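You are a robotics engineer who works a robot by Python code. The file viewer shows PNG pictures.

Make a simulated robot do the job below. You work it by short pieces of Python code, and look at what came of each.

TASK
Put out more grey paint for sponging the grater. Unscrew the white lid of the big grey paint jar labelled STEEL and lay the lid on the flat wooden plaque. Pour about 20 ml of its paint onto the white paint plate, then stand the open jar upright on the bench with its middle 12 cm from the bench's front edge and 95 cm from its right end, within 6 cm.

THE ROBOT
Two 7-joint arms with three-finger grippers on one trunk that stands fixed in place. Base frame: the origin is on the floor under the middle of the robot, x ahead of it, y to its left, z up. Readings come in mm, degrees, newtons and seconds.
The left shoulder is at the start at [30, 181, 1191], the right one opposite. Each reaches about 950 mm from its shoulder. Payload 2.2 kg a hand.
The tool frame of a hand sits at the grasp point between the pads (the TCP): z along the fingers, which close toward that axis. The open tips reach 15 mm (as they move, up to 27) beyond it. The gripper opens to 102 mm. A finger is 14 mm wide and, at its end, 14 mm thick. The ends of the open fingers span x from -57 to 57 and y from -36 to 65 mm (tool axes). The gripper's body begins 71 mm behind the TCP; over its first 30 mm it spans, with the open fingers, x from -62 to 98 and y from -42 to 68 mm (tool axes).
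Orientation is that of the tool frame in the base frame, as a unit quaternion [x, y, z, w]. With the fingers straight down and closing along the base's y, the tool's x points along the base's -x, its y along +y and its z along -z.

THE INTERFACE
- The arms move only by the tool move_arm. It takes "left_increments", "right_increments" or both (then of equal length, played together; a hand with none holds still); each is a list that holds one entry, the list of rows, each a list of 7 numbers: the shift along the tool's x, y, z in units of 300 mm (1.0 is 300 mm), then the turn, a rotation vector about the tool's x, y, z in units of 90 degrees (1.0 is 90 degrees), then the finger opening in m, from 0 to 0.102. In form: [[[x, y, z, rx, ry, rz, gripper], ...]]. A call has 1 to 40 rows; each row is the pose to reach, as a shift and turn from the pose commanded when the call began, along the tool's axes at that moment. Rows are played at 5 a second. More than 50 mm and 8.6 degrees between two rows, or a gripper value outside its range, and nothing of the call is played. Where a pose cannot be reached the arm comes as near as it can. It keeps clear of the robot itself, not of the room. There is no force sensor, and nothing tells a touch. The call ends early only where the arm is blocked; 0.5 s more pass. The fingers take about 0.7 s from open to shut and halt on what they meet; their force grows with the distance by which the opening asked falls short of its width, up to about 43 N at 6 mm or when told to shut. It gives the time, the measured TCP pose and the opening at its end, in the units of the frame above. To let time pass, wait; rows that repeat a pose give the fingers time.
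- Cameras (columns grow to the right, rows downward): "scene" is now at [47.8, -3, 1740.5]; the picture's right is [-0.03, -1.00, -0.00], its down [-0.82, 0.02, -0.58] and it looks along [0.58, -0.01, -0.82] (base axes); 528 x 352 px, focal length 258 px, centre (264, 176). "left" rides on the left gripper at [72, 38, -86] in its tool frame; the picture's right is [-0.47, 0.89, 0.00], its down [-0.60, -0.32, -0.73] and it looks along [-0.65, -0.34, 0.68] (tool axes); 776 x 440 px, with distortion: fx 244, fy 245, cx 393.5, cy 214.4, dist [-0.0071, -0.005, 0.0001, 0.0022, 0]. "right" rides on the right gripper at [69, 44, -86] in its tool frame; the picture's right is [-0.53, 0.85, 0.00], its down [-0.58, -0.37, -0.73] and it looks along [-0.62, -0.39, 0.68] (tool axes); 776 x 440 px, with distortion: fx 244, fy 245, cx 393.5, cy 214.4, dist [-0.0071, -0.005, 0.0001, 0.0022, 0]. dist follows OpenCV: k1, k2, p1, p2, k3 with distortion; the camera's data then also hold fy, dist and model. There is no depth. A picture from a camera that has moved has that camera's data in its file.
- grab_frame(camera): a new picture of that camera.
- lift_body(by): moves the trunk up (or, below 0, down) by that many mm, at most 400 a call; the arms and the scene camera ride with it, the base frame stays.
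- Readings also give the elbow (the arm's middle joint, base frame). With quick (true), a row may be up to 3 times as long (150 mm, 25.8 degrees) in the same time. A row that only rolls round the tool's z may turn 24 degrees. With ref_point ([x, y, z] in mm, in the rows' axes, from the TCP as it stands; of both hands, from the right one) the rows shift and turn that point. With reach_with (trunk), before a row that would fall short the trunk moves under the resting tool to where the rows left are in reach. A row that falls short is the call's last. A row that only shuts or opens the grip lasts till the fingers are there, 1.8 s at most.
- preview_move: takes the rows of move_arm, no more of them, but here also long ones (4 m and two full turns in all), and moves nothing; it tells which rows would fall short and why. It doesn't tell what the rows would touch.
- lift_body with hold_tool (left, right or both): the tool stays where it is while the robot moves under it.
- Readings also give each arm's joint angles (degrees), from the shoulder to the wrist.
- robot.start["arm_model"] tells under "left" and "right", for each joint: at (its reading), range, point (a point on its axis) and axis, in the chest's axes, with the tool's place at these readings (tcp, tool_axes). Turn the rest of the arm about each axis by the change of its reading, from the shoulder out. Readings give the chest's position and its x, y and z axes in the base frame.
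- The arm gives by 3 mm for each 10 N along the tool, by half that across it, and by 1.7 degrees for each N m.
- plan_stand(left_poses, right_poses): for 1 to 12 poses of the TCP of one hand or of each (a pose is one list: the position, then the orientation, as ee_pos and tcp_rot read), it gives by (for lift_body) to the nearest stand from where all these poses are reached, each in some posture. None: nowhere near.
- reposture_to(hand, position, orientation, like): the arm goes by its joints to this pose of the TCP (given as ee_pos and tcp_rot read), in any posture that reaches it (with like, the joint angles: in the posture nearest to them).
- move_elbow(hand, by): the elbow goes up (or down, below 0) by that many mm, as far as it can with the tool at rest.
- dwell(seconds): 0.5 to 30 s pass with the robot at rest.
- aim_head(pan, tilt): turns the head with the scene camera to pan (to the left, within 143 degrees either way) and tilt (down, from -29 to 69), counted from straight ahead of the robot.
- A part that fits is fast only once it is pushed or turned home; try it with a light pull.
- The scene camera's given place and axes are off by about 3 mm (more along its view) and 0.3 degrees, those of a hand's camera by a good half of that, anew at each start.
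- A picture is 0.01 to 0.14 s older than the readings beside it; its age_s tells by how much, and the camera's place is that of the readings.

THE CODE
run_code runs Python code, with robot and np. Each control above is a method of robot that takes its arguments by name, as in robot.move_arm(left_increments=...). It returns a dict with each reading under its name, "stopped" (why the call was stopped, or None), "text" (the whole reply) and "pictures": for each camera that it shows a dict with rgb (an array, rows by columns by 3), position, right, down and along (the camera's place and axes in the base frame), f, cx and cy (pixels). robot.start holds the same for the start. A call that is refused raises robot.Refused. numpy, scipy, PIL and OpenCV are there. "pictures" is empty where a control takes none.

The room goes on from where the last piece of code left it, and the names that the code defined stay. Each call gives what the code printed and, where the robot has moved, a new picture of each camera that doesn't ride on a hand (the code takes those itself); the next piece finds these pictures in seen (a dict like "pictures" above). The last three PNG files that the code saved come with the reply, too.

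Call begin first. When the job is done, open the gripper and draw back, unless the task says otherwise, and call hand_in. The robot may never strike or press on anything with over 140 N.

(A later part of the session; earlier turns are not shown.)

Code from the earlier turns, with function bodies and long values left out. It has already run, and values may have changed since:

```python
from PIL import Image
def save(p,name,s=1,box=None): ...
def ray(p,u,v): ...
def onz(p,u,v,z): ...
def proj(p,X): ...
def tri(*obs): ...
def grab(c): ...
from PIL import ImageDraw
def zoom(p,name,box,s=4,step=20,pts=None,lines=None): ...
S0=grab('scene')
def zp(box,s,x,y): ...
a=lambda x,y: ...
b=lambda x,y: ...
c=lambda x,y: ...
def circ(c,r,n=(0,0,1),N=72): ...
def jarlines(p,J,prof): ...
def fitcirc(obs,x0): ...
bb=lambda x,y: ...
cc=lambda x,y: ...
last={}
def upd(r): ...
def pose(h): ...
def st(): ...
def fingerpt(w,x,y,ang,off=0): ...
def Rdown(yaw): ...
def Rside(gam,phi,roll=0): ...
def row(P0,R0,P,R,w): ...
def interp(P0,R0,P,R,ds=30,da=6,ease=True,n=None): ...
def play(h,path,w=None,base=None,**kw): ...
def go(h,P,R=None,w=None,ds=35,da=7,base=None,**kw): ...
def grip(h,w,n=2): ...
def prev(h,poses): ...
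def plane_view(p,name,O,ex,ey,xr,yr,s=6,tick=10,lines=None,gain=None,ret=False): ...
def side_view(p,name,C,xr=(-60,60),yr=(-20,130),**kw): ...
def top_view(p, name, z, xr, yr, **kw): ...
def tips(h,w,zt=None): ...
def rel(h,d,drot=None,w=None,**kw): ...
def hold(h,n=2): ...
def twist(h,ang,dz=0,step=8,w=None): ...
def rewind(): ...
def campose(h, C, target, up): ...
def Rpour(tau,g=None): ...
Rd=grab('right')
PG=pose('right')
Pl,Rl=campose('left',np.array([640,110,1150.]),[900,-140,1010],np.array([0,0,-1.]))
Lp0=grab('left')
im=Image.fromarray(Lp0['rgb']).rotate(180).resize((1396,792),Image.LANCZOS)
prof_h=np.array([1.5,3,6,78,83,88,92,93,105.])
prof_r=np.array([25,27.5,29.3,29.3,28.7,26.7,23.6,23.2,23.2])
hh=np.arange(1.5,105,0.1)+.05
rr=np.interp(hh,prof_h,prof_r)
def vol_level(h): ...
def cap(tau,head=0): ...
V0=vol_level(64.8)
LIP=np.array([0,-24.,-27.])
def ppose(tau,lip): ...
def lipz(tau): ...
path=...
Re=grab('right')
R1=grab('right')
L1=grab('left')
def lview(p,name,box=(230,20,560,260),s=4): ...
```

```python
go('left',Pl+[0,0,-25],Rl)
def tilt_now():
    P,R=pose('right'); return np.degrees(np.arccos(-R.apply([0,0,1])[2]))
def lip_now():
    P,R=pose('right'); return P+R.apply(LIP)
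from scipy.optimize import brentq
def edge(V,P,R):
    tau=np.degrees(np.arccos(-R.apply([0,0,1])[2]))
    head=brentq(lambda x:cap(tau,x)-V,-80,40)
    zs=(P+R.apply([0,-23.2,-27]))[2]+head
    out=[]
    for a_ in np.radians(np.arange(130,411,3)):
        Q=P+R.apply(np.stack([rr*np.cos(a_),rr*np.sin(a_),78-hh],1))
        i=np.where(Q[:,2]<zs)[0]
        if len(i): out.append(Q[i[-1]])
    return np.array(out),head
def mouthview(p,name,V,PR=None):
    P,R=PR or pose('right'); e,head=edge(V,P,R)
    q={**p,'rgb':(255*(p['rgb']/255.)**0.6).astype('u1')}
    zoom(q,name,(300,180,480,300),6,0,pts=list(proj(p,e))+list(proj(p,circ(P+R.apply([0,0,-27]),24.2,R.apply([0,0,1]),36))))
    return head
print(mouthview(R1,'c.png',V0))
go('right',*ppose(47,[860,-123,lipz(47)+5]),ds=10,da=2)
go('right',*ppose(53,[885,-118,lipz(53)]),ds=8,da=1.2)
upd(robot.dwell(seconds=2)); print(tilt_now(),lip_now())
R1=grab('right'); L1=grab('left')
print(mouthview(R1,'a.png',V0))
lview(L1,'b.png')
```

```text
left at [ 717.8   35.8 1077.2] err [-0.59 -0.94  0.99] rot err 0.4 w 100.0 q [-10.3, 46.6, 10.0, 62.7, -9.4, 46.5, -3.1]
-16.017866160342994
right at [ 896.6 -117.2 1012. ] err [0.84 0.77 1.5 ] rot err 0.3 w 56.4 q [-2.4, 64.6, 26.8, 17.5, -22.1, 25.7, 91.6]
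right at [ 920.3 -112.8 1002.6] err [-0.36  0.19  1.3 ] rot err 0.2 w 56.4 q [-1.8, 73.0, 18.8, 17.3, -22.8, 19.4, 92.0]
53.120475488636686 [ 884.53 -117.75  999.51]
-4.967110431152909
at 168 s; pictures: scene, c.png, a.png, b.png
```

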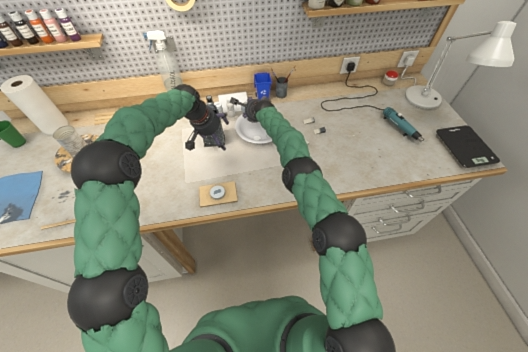

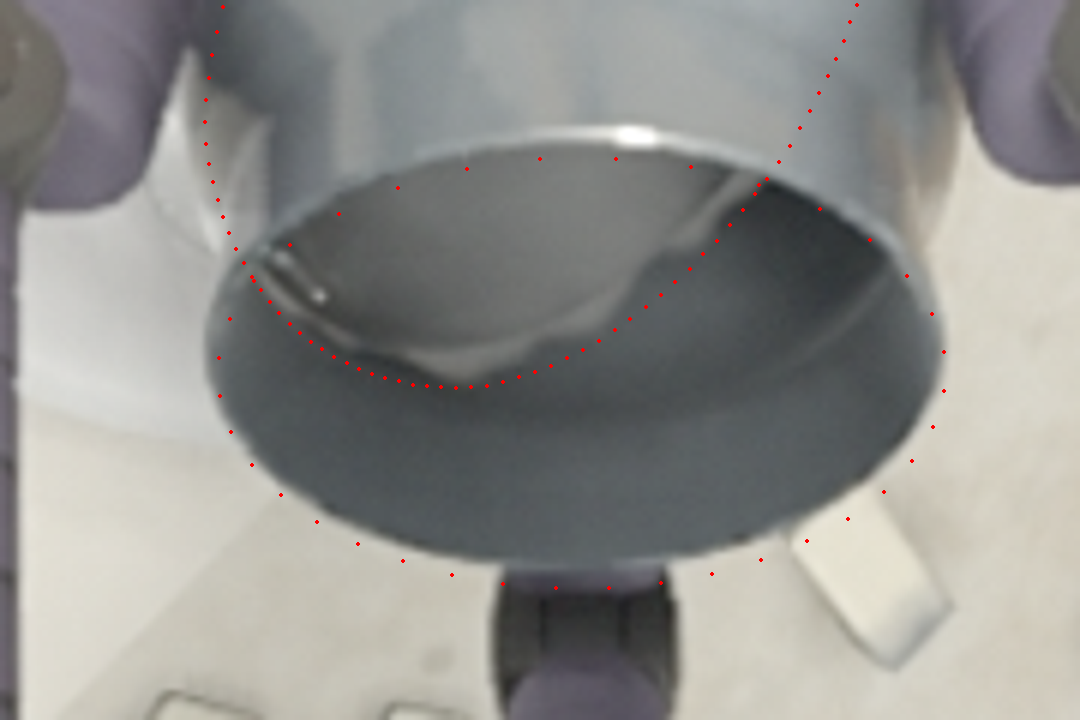

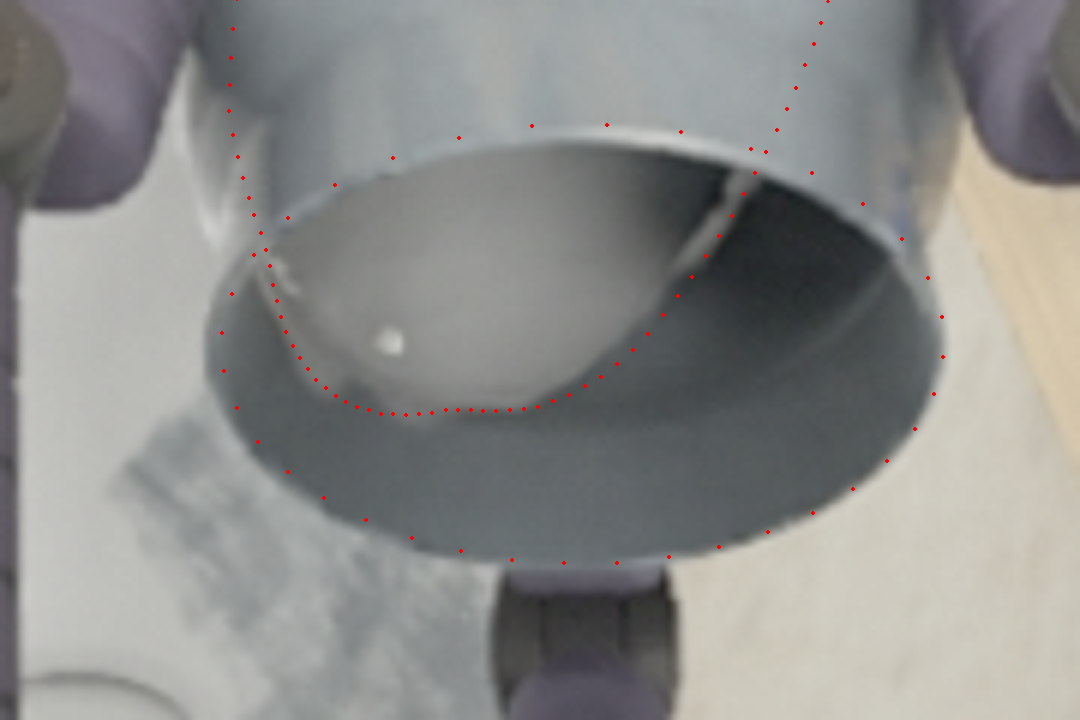

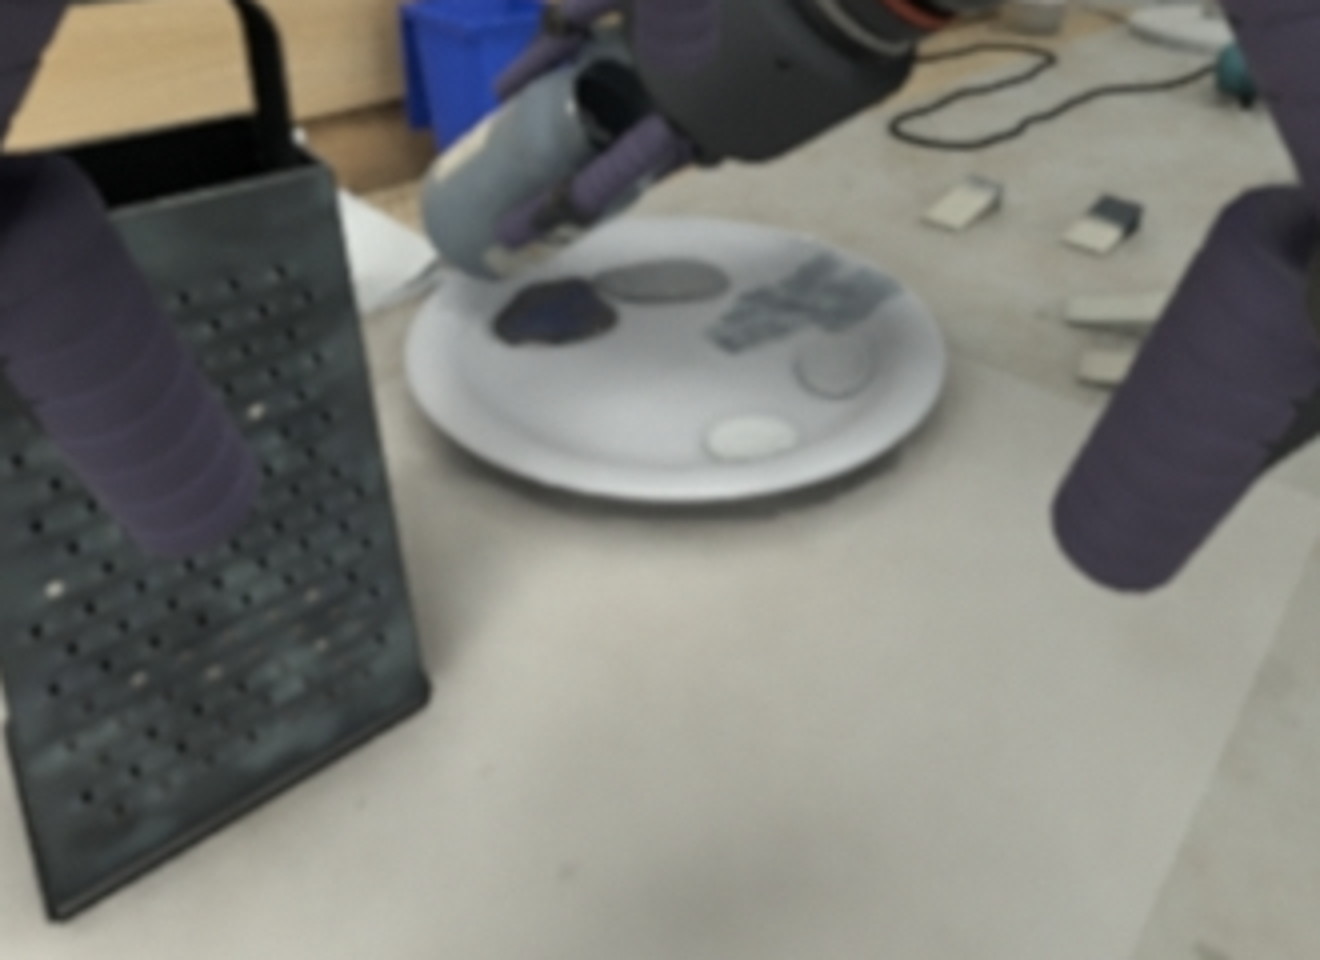

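```python
REC=[]
def setT(tau,lipx=890,da=0.8,ds=6):
    P,R=ppose(tau,[lipx,-118,lipz(tau)])
    P0,R0=pose('right')
    return play('right',interp(P0,R0,P,R,ds,da))
def snap(tag=''):
    e=dict(t=last['t'],tau=tilt_now(),lip=lip_now(),R=grab('right'),L=grab('left'),PR=pose('right'),tag=tag); REC.append(e)
    print(len(REC)-1,tag,'t',e['t'],'tau %.2f'%e['tau'],e['lip'],last['stopped']); return e
def sheet(es,name,cam='R',box=(320,190,470,290),s=4,cols=2,g=0.6):
    W,H=(box[2]-box[0])*s,(box[3]-box[1])*s; rows=(len(es)+cols-1)//cols
    im=Image.new('RGB',(W*cols,H*rows))
    for i,e in enumerate(es):
        t=Image.fromarray((255*(e[cam]['rgb']/255.)**g).astype('u1')).crop(box).resize((W,H),Image.BICUBIC)
        if cam=='L': t=t.rotate(180)
        ImageDraw.Draw(t).text((5,5),'t %.1f tau %.2f %s'%(e['t'],e['tau'],e['tag']),fill=(255,0,0)); im.paste(t,((i%cols)*W,(i//cols)*H))
    im.save(name)
snap('pre')
for t in (54.5,56,57.3):
    setT(t); upd(robot.dwell(seconds=2)); snap('pre')
sheet(REC[-4:],'a.png')
sheet(REC[-4:],'b.png','L',(310,120,470,250),4,2,1)
```

```text
0 pre t 167.3 tau 53.12 [ 884.53 -117.75  999.51] None
1 pre t 174.6 tau 54.61 [ 889.76 -117.95  994.77] None
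2 pre t 177.9 tau 55.50 [ 889.24 -118.42  994.52] None
3 pre t 181.6 tau 57.42 [ 890.34 -117.42  992.32] None
at 182 s; pictures: scene, a.png, b.png
```

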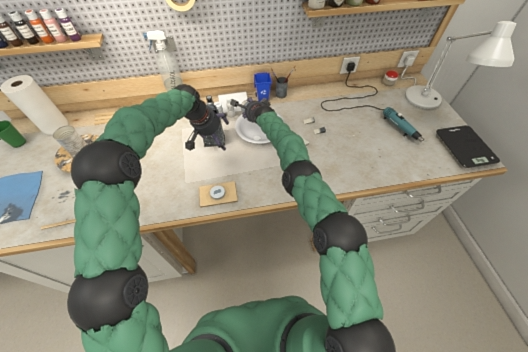

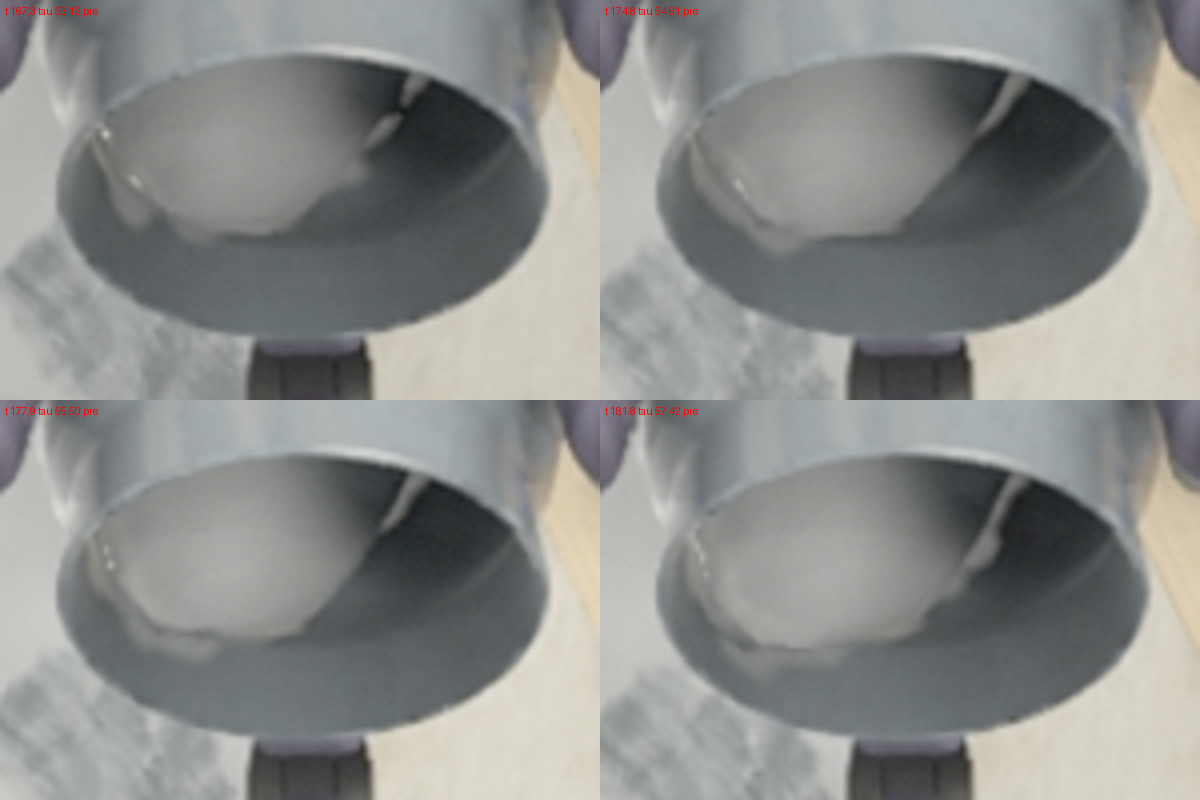

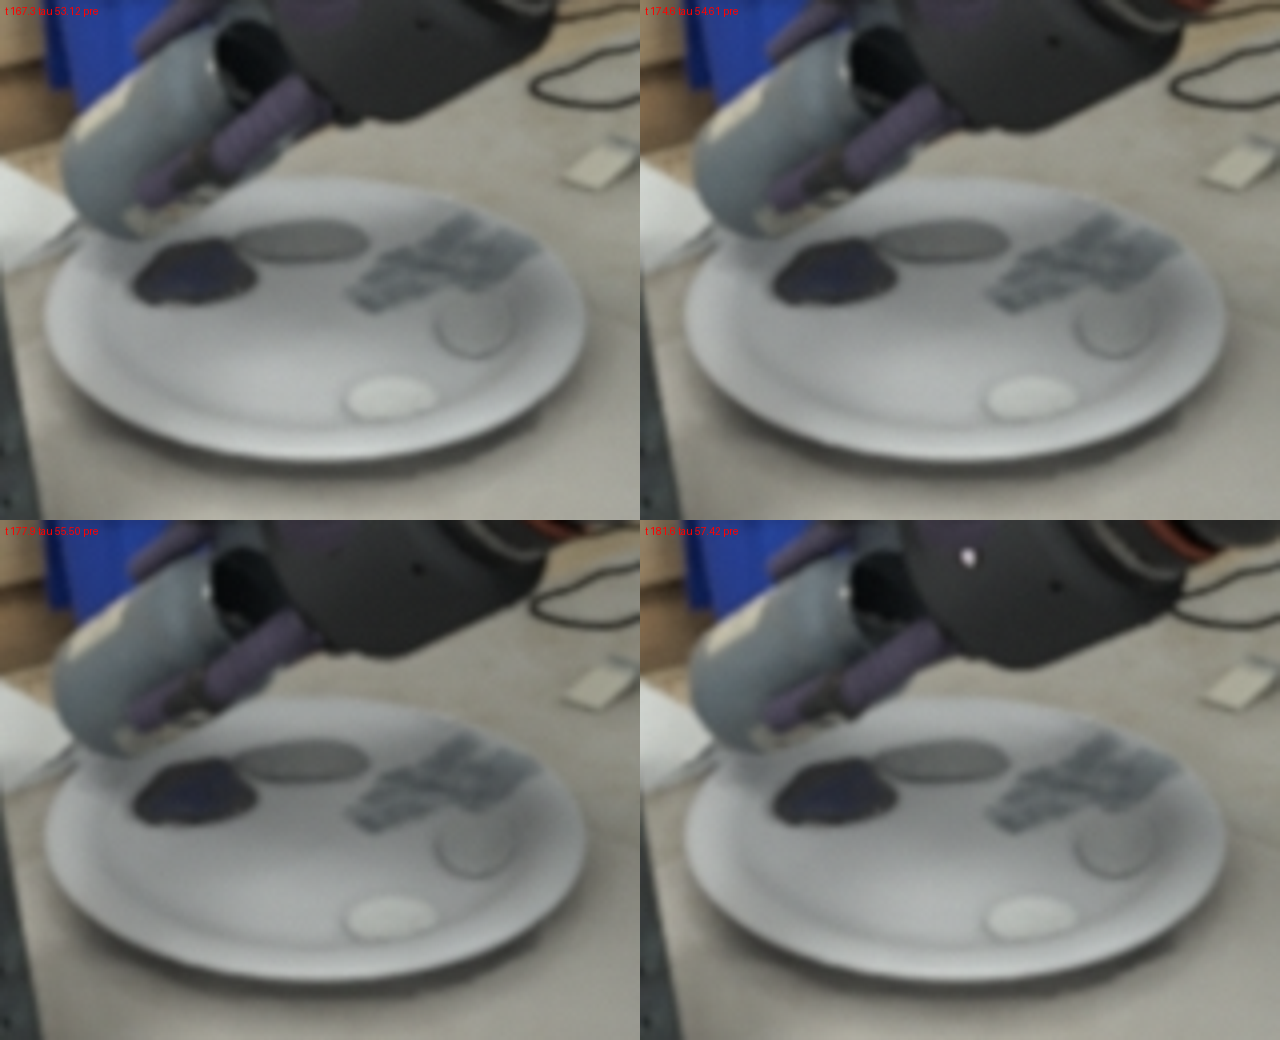

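```python
upd(robot.dwell(seconds=6)); snap('pre wait')
for t in (58.7,60,61.2):
    setT(t); upd(robot.dwell(seconds=2.5)); snap('pre')
sheet(REC[-4:],'a.png')
sheet(REC[-4:],'b.png','L',(310,120,470,250),4,2,1)
```

```text
4 pre wait t 191.1 tau 57.42 [ 890.34 -117.42  992.32] None
5 pre t 194.8 tau 58.59 [ 890.81 -118.37  990.09] None
6 pre t 198.7 tau 60.24 [ 890.58 -117.4   987.77] None
7 pre t 202.6 tau 61.18 [ 887.91 -117.84  985.99] None
at 203 s; pictures: scene, a.png, b.png
```

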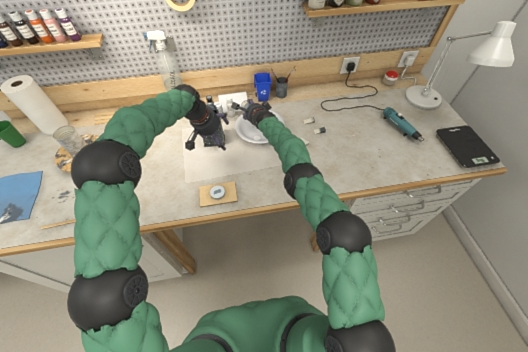

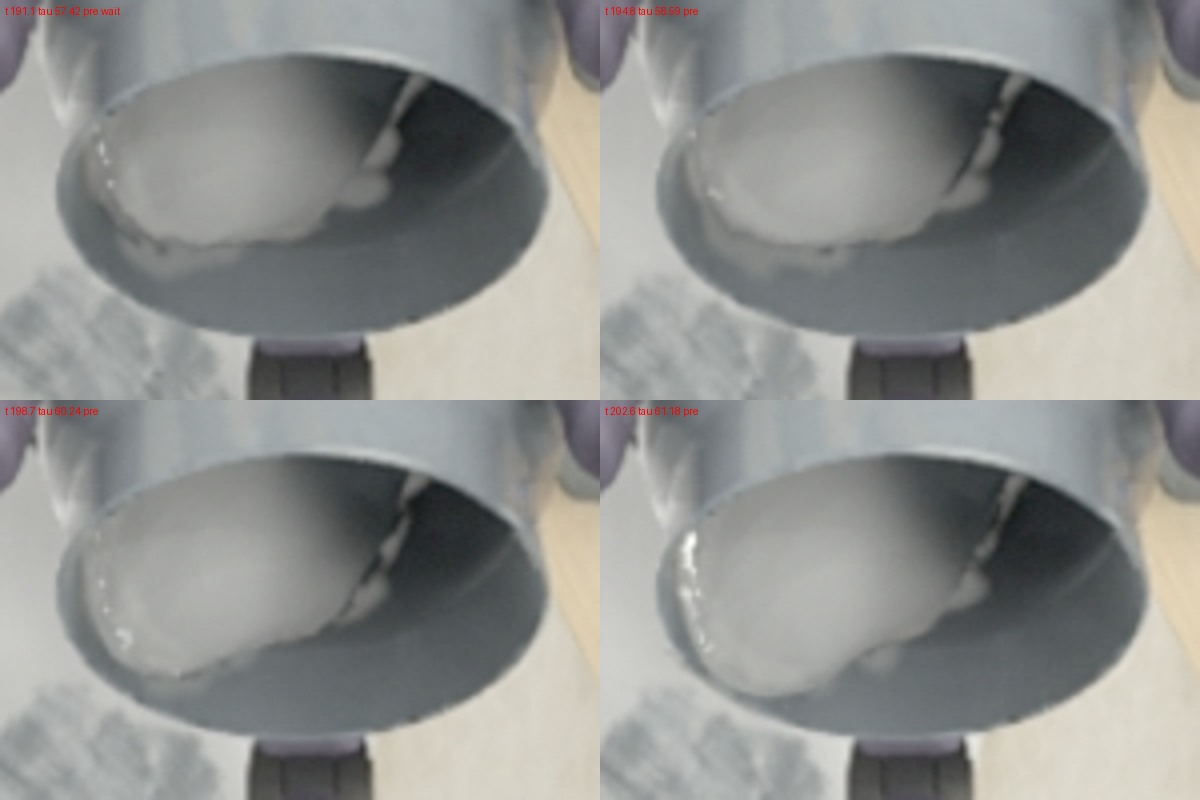

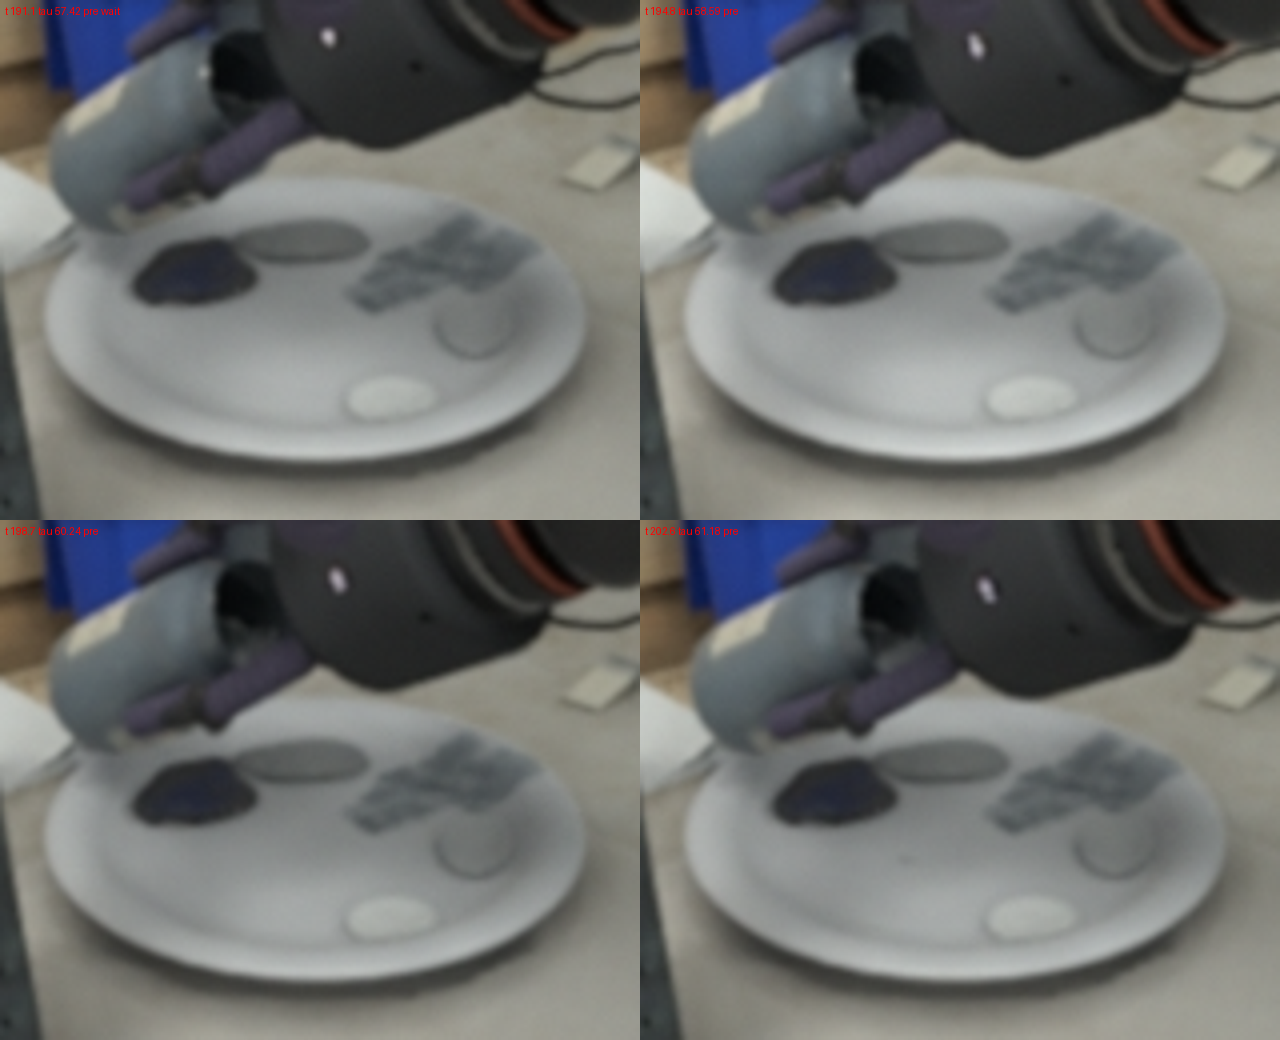

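```python
snap('start')
setT(63)
snap()
for dt in (1,2,3,4):
    upd(robot.dwell(seconds=dt)); snap()
sheet(REC[-6:],'a.png',box=(270,90,470,290),s=2,cols=3,g=0.8)
sheet(REC[-6:],'b.png','L',(310,120,470,250),3,3,1)
```

```text
8 start t 202.6 tau 61.18 [ 887.91 -117.84  985.99] None
9  t 207.4 tau 63.05 [ 891.2  -118.01  983.24] None
10  t 208.7 tau 63.09 [ 891.22 -117.96  983.32] None
11  t 211.0 tau 63.09 [ 891.22 -117.96  983.32] None
12  t 214.3 tau 63.09 [ 891.22 -117.96  983.32] None
13  t 218.6 tau 63.09 [ 891.22 -117.96  983.32] None
at 219 s; pictures: scene, a.png, b.png
```

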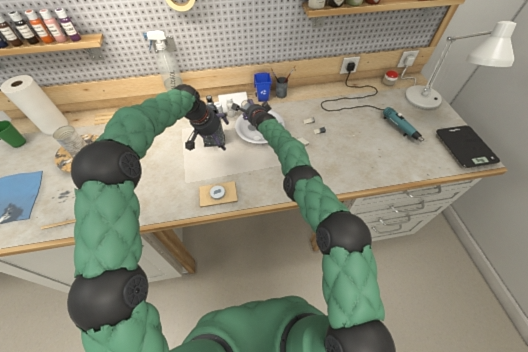

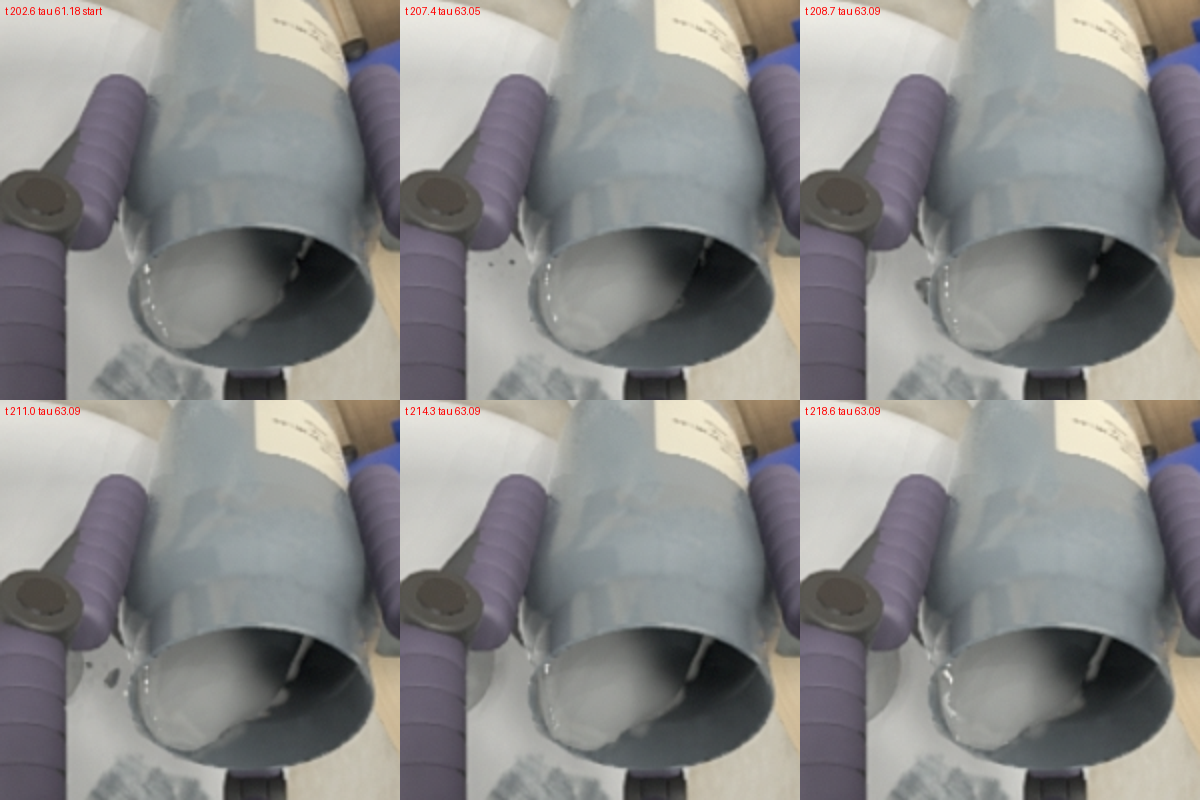

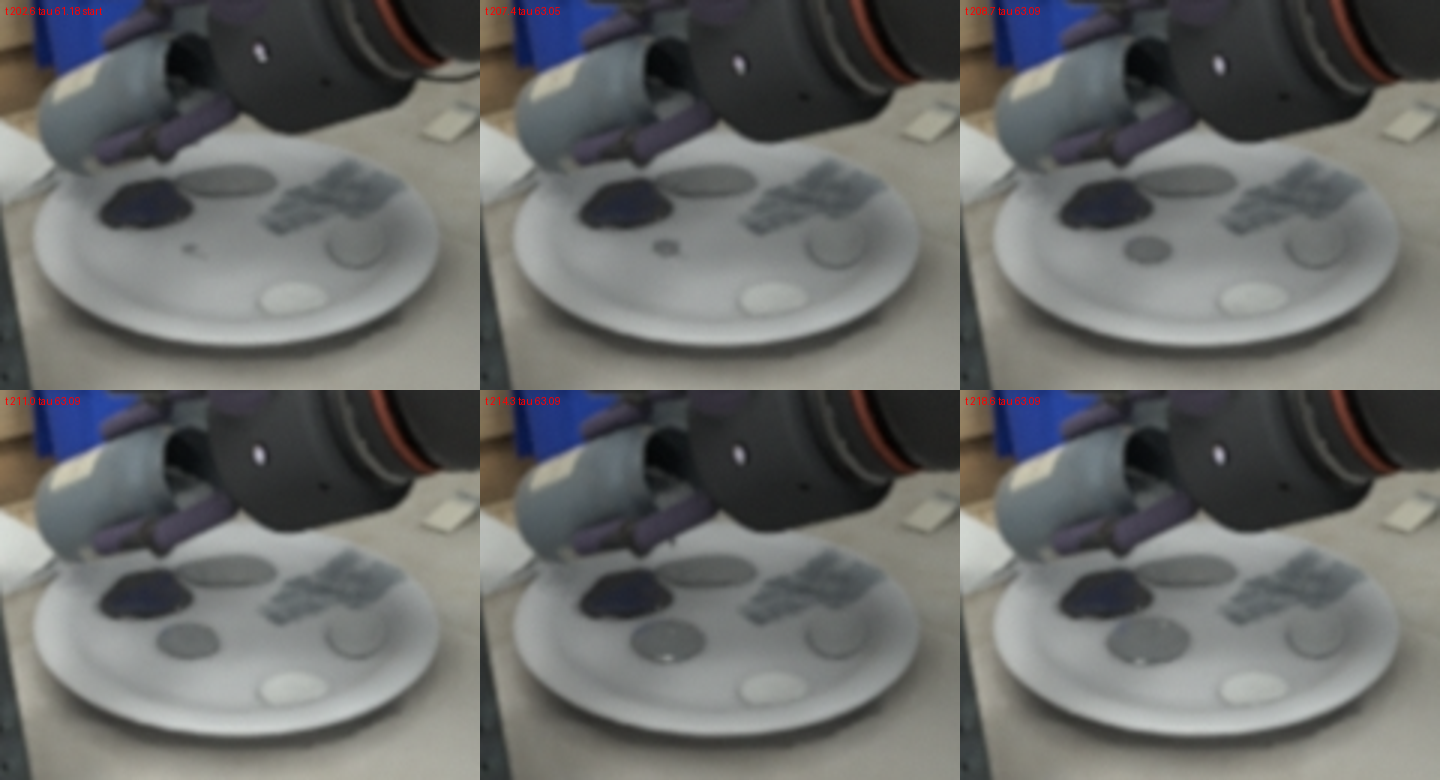

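```python
for dt in (6,8,10):
    upd(robot.dwell(seconds=dt)); snap()
ZP=905
from scipy import ndimage as ndi
def gv(p): return plane_view(p,None,[0,0,ZP],np.array([0,-1.,0]),np.array([1.,0,0]),(50,220),(820,990),s=2,ret=True).astype(float).mean(2)
B=gv(REC[6]['L'])
def area(p):
    A=gv(p); k=np.median(A/B); r=A/B/k
    m=ndi.gaussian_filter(r,1)<0.87
    m=ndi.binary_fill_holes(ndi.binary_closing(m,iterations=3)); lab,n=ndi.label(m)
    l=lab[int((990-900)*2),int((125-50)*2)]
    if l==0: return 0,0,None
    m=lab==l; ys,xs=np.where(m)
    return m.sum()/4,2*np.sqrt(m.sum()/4/np.pi),(990-ys.mean()/2,-(50+xs.mean()/2))
for e in REC[9:]: print(e['t'],'%.2f'%e['tau'],area(e['L']))
top_view(REC[-1]['L'],'a.png',ZP,(800,1020),(-270,-40),s=4,tick=20)
sheet(REC[-4:],'b.png',box=(270,170,470,290),s=3,cols=2,g=0.8)
```

```text
14  t 228.0 tau 63.09 [ 891.22 -117.96  983.32] None
15  t 236.4 tau 63.09 [ 891.22 -117.96  983.32] None
16  t 246.7 tau 63.09 [ 891.22 -117.96  983.32] None
207.4 63.05 (0, 0, None)
208.7 63.09 (np.float64(719.0), np.float64(30.256556854086718), (np.float64(904.1743741307371), np.float64(-116.3289290681502)))
211.0 63.09 (np.float64(1200.75), np.float64(39.10041410702381), (np.float64(903.5698521757236), np.float64(-116.05996252342285)))
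214.3 63.09 (np.float64(1664.25), np.float64(46.0324767129197), (np.float64(904.2236743277753), np.float64(-116.23178608983025)))
218.6 63.09 (np.float64(2029.25), np.float64(50.830319162423415), (np.float64(904.3205001847973), np.float64(-116.7280399162252)))
228.0 63.09 (np.float64(2342.0), np.float64(54.60702348388668), (np.float64(905.5216695132366), np.float64(-116.26670580700257)))
236.4 63.09 (np.float64(2471.75), np.float64(56.09928559883039), (np.float64(906.2435521391726), np.float64(-116.19110953777688)))
246.7 63.09 (np.float64(2329.25), np.float64(54.45817853706069), (np.float64(905.753729741333), np.float64(-116.15681013201674)))
at 247 s; pictures: scene, a.png, b.png
```

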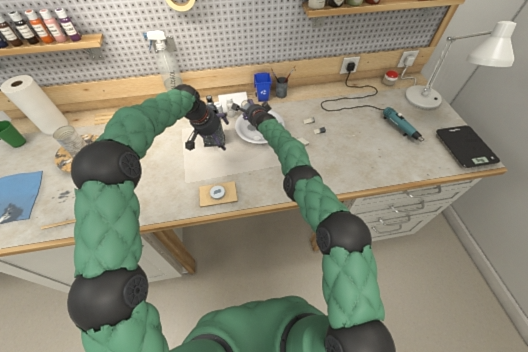

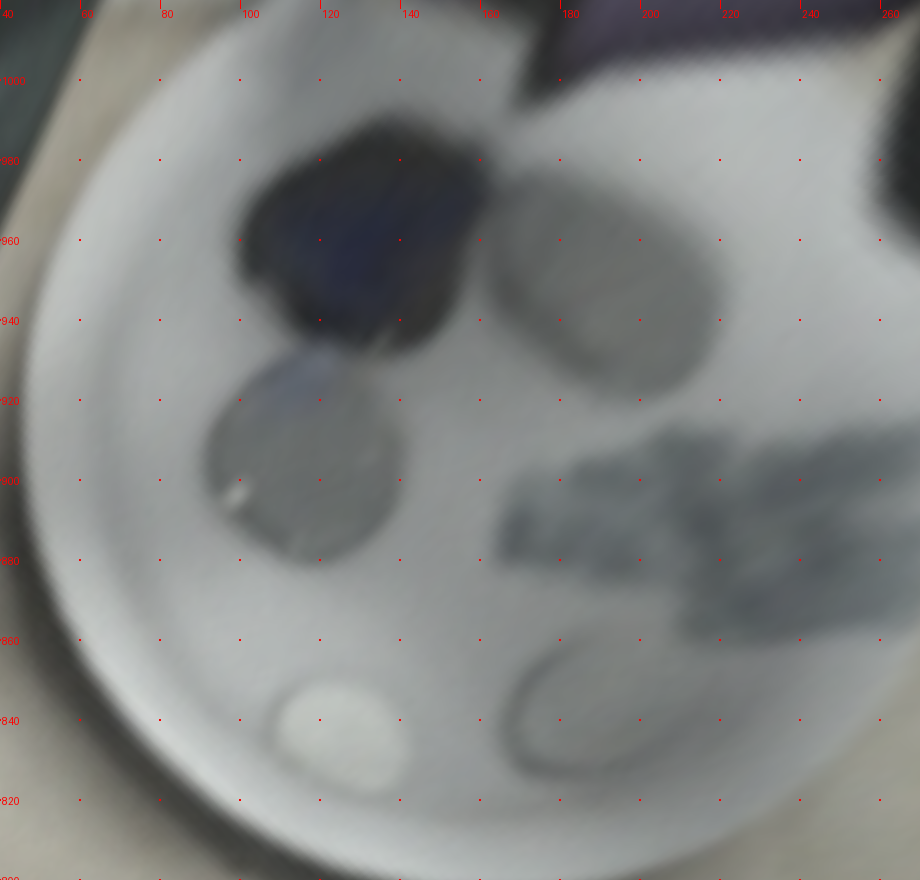

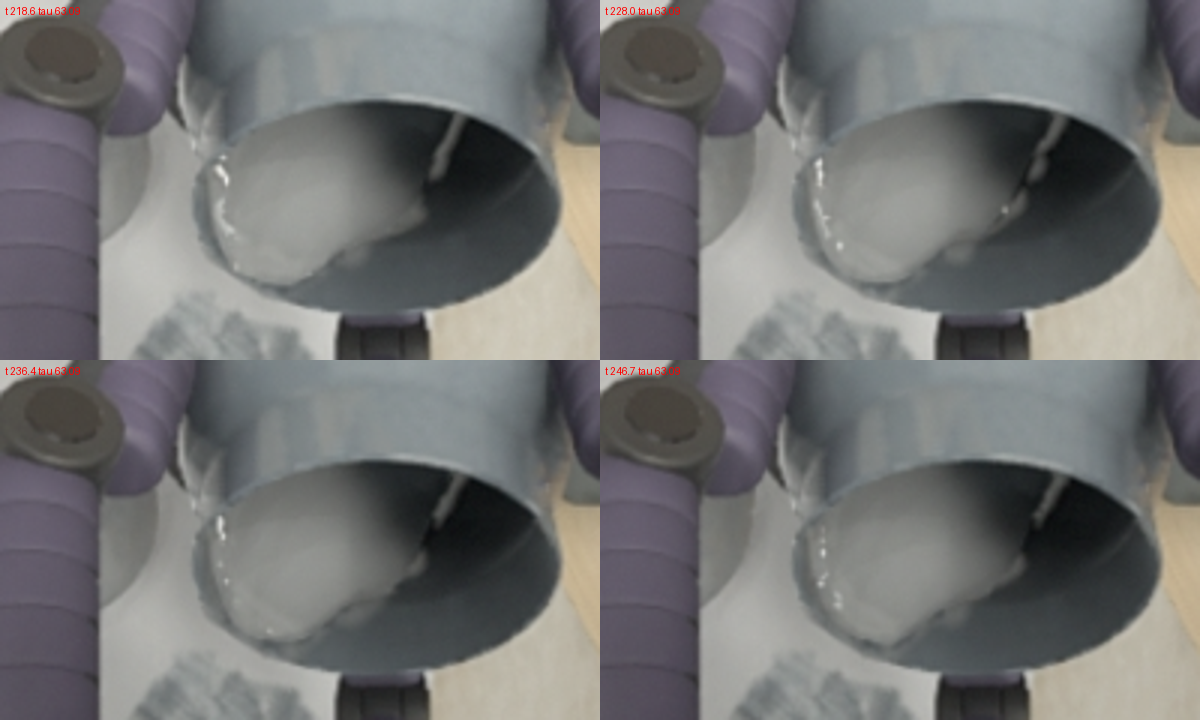

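```python
setT(63.0,lipx=876,ds=4)
snap()
setT(65.0,lipx=876)
snap()
for dt in (2,4,6,8,10):
    upd(robot.dwell(seconds=dt)); snap()
top_view(REC[-1]['L'],'a.png',ZP,(800,1020),(-270,-40),s=4,tick=20)
sheet(REC[-6:],'b.png',box=(270,130,470,290),s=2,cols=3,g=0.8)
sheet(REC[-6:],'c.png','L',(310,120,470,250),3,3,1)
```

```text
17  t 252.2 tau 62.73 [ 875.76 -118.17  983.84] None
18  t 254.1 tau 65.06 [ 874.93 -118.16  978.62] None
19  t 256.4 tau 65.06 [ 875.03 -118.06  979.12] None
20  t 260.6 tau 65.06 [ 875.03 -118.06  979.12] None
21  t 266.9 tau 65.06 [ 875.03 -118.06  979.12] None
22  t 275.2 tau 65.06 [ 875.03 -118.06  979.12] None
23  t 285.5 tau 65.06 [ 875.03 -118.06  979.12] None
at 286 s; pictures: scene, a.png, b.png, c.png
```

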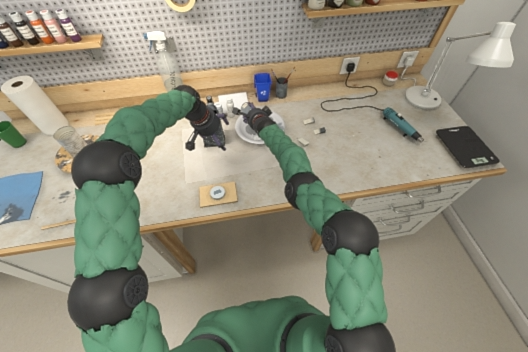

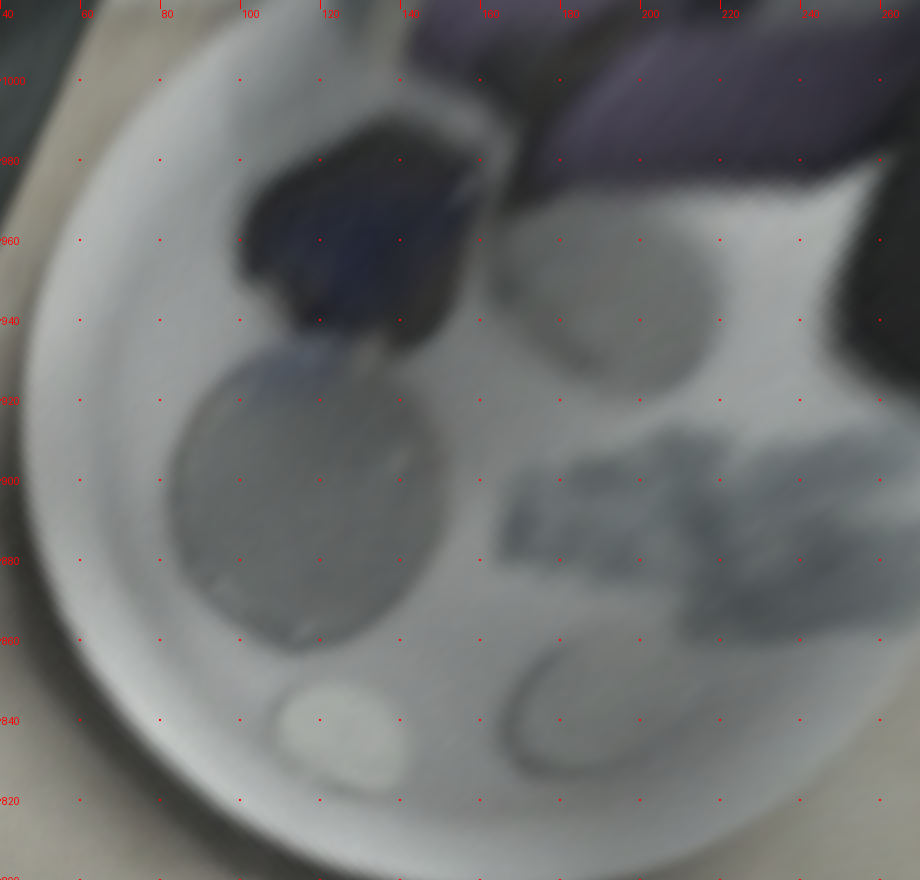

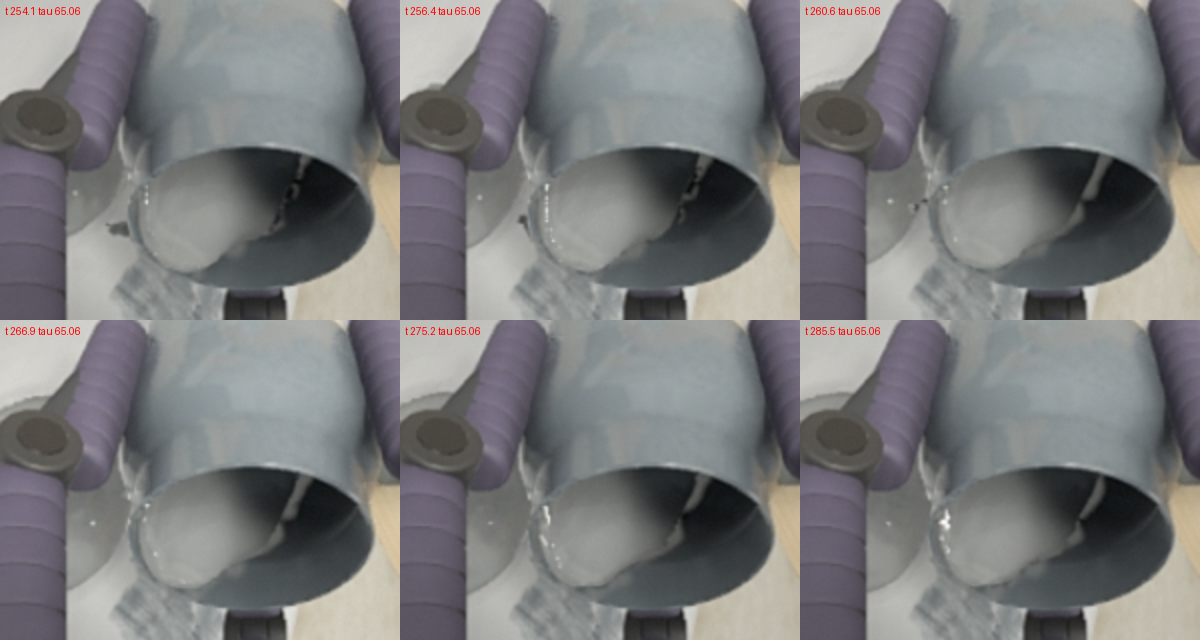

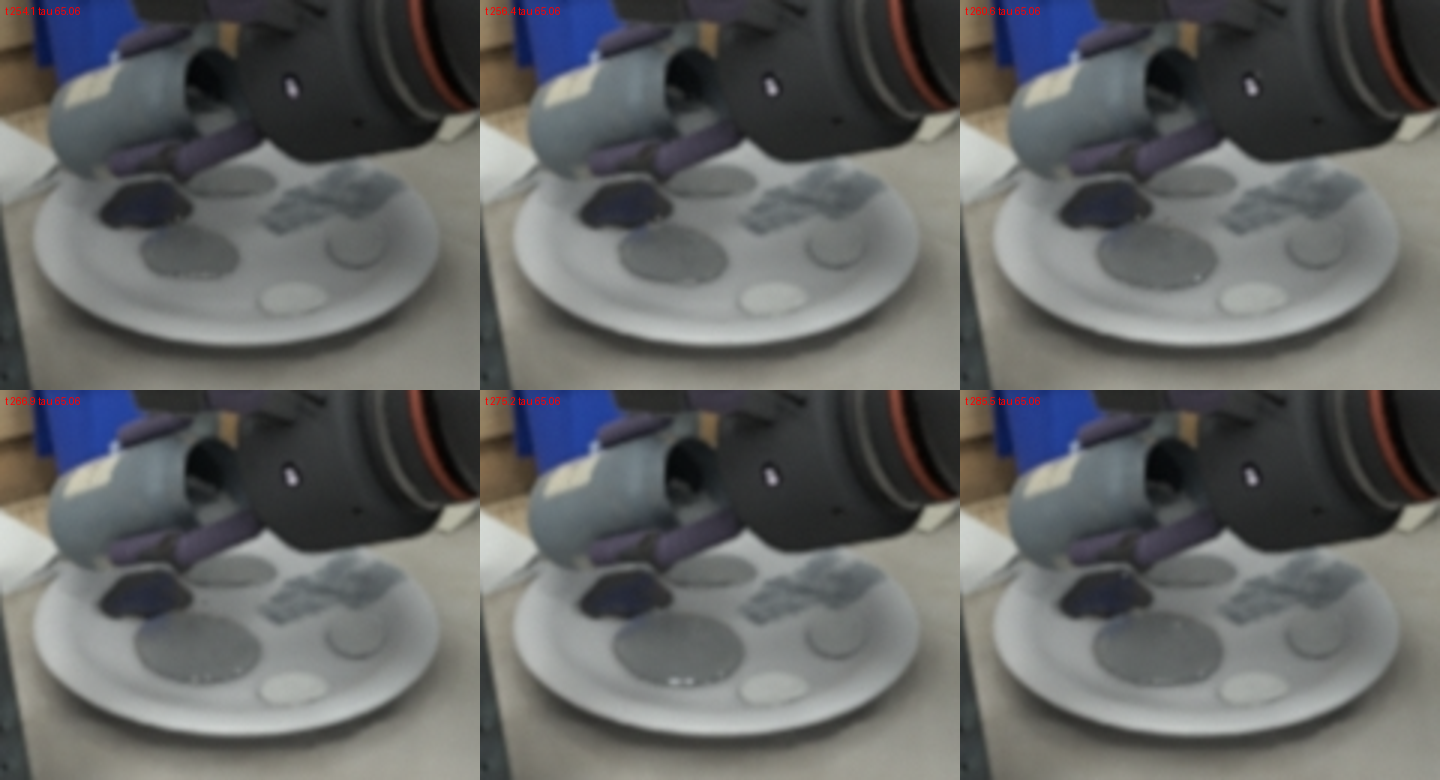

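```python
setT(53.1,lipx=876,da=2)
upd(robot.dwell(seconds=4)); snap('back')
go('right',*ppose(40,[845,-125,1025]),ds=10,da=2.5)
upd(robot.dwell(seconds=5)); snap('back')
rel('left',[-10,35,35])
go('right',*ppose(15,[690,-165,1060]),ds=12,da=2.5)
GP=15
go('right',[598,-142,1000],Rpour(0),ds=12,da=2.5)
upd(robot.dwell(seconds=4))
Rf=grab('right'); st()
def E(p,tag): return dict(R=p,t=0,tau=0,tag=tag)
sheet([E(Re,'before'),E(Rf,'after'),REC[0],REC[-2]],'a.png',box=(325,190,465,285),s=5,g=0.45)
zoom(Rf,'b.png',(150,0,650,400),2.4,50)
```

```text
24 back t 295.2 tau 53.51 [ 876.98 -118.05  999.06] None
right at [ 880.2 -119.5 1021.7] err [-0.19  0.53  1.96] rot err 0.4 w 55.5 q [-3.1, 66.6, 15.9, 27.1, -24.0, 32.6, 93.9]
25 back t 302.9 tau 39.79 [ 844.8  -124.76 1027.09] None
left at [ 709.6   71.9 1110.9] err [-0.5  0.  -1.2] rot err 0.3 w 100.0 q [-8.1, 41.8, 10.3, 65.8, -8.3, 47.6, -6.2]
right at [ 718.4 -160.1 1038.4] err [-1.48  0.7  -1.73] rot err 0.2 w 55.5 q [-2.9, 38.7, 28.3, 52.1, -24.6, 48.3, 96.8]
right at [ 598.1 -142.3  998.9] err [ 0.1 -0.3 -1.1] rot err 0.1 w 55.5 q [-4.6, 30.1, 34.7, 65.8, -25.1, 53.6, 95.3]
left [709.8, 71.8, 1111.1] [0.138, 0.972, -0.113, 0.151] w 100.0 q [-8.1, 42.0, 10.3, 65.6, -8.3, 47.7, -6.1] elb [322.7, 219.4, 1432.0]
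right [598.1, -142.3, 998.8] [0.608, 0.794, 0.0, 0.0] w 55.5 q [-4.6, 30.1, 34.7, 65.8, -25.1, 53.6, 95.2] elb [309.8, -231.4, 1409.1]
t 316.8 chest [5.3, -0.5, 1204.2] stopped None
at 317 s; pictures: scene, a.png, b.png
```

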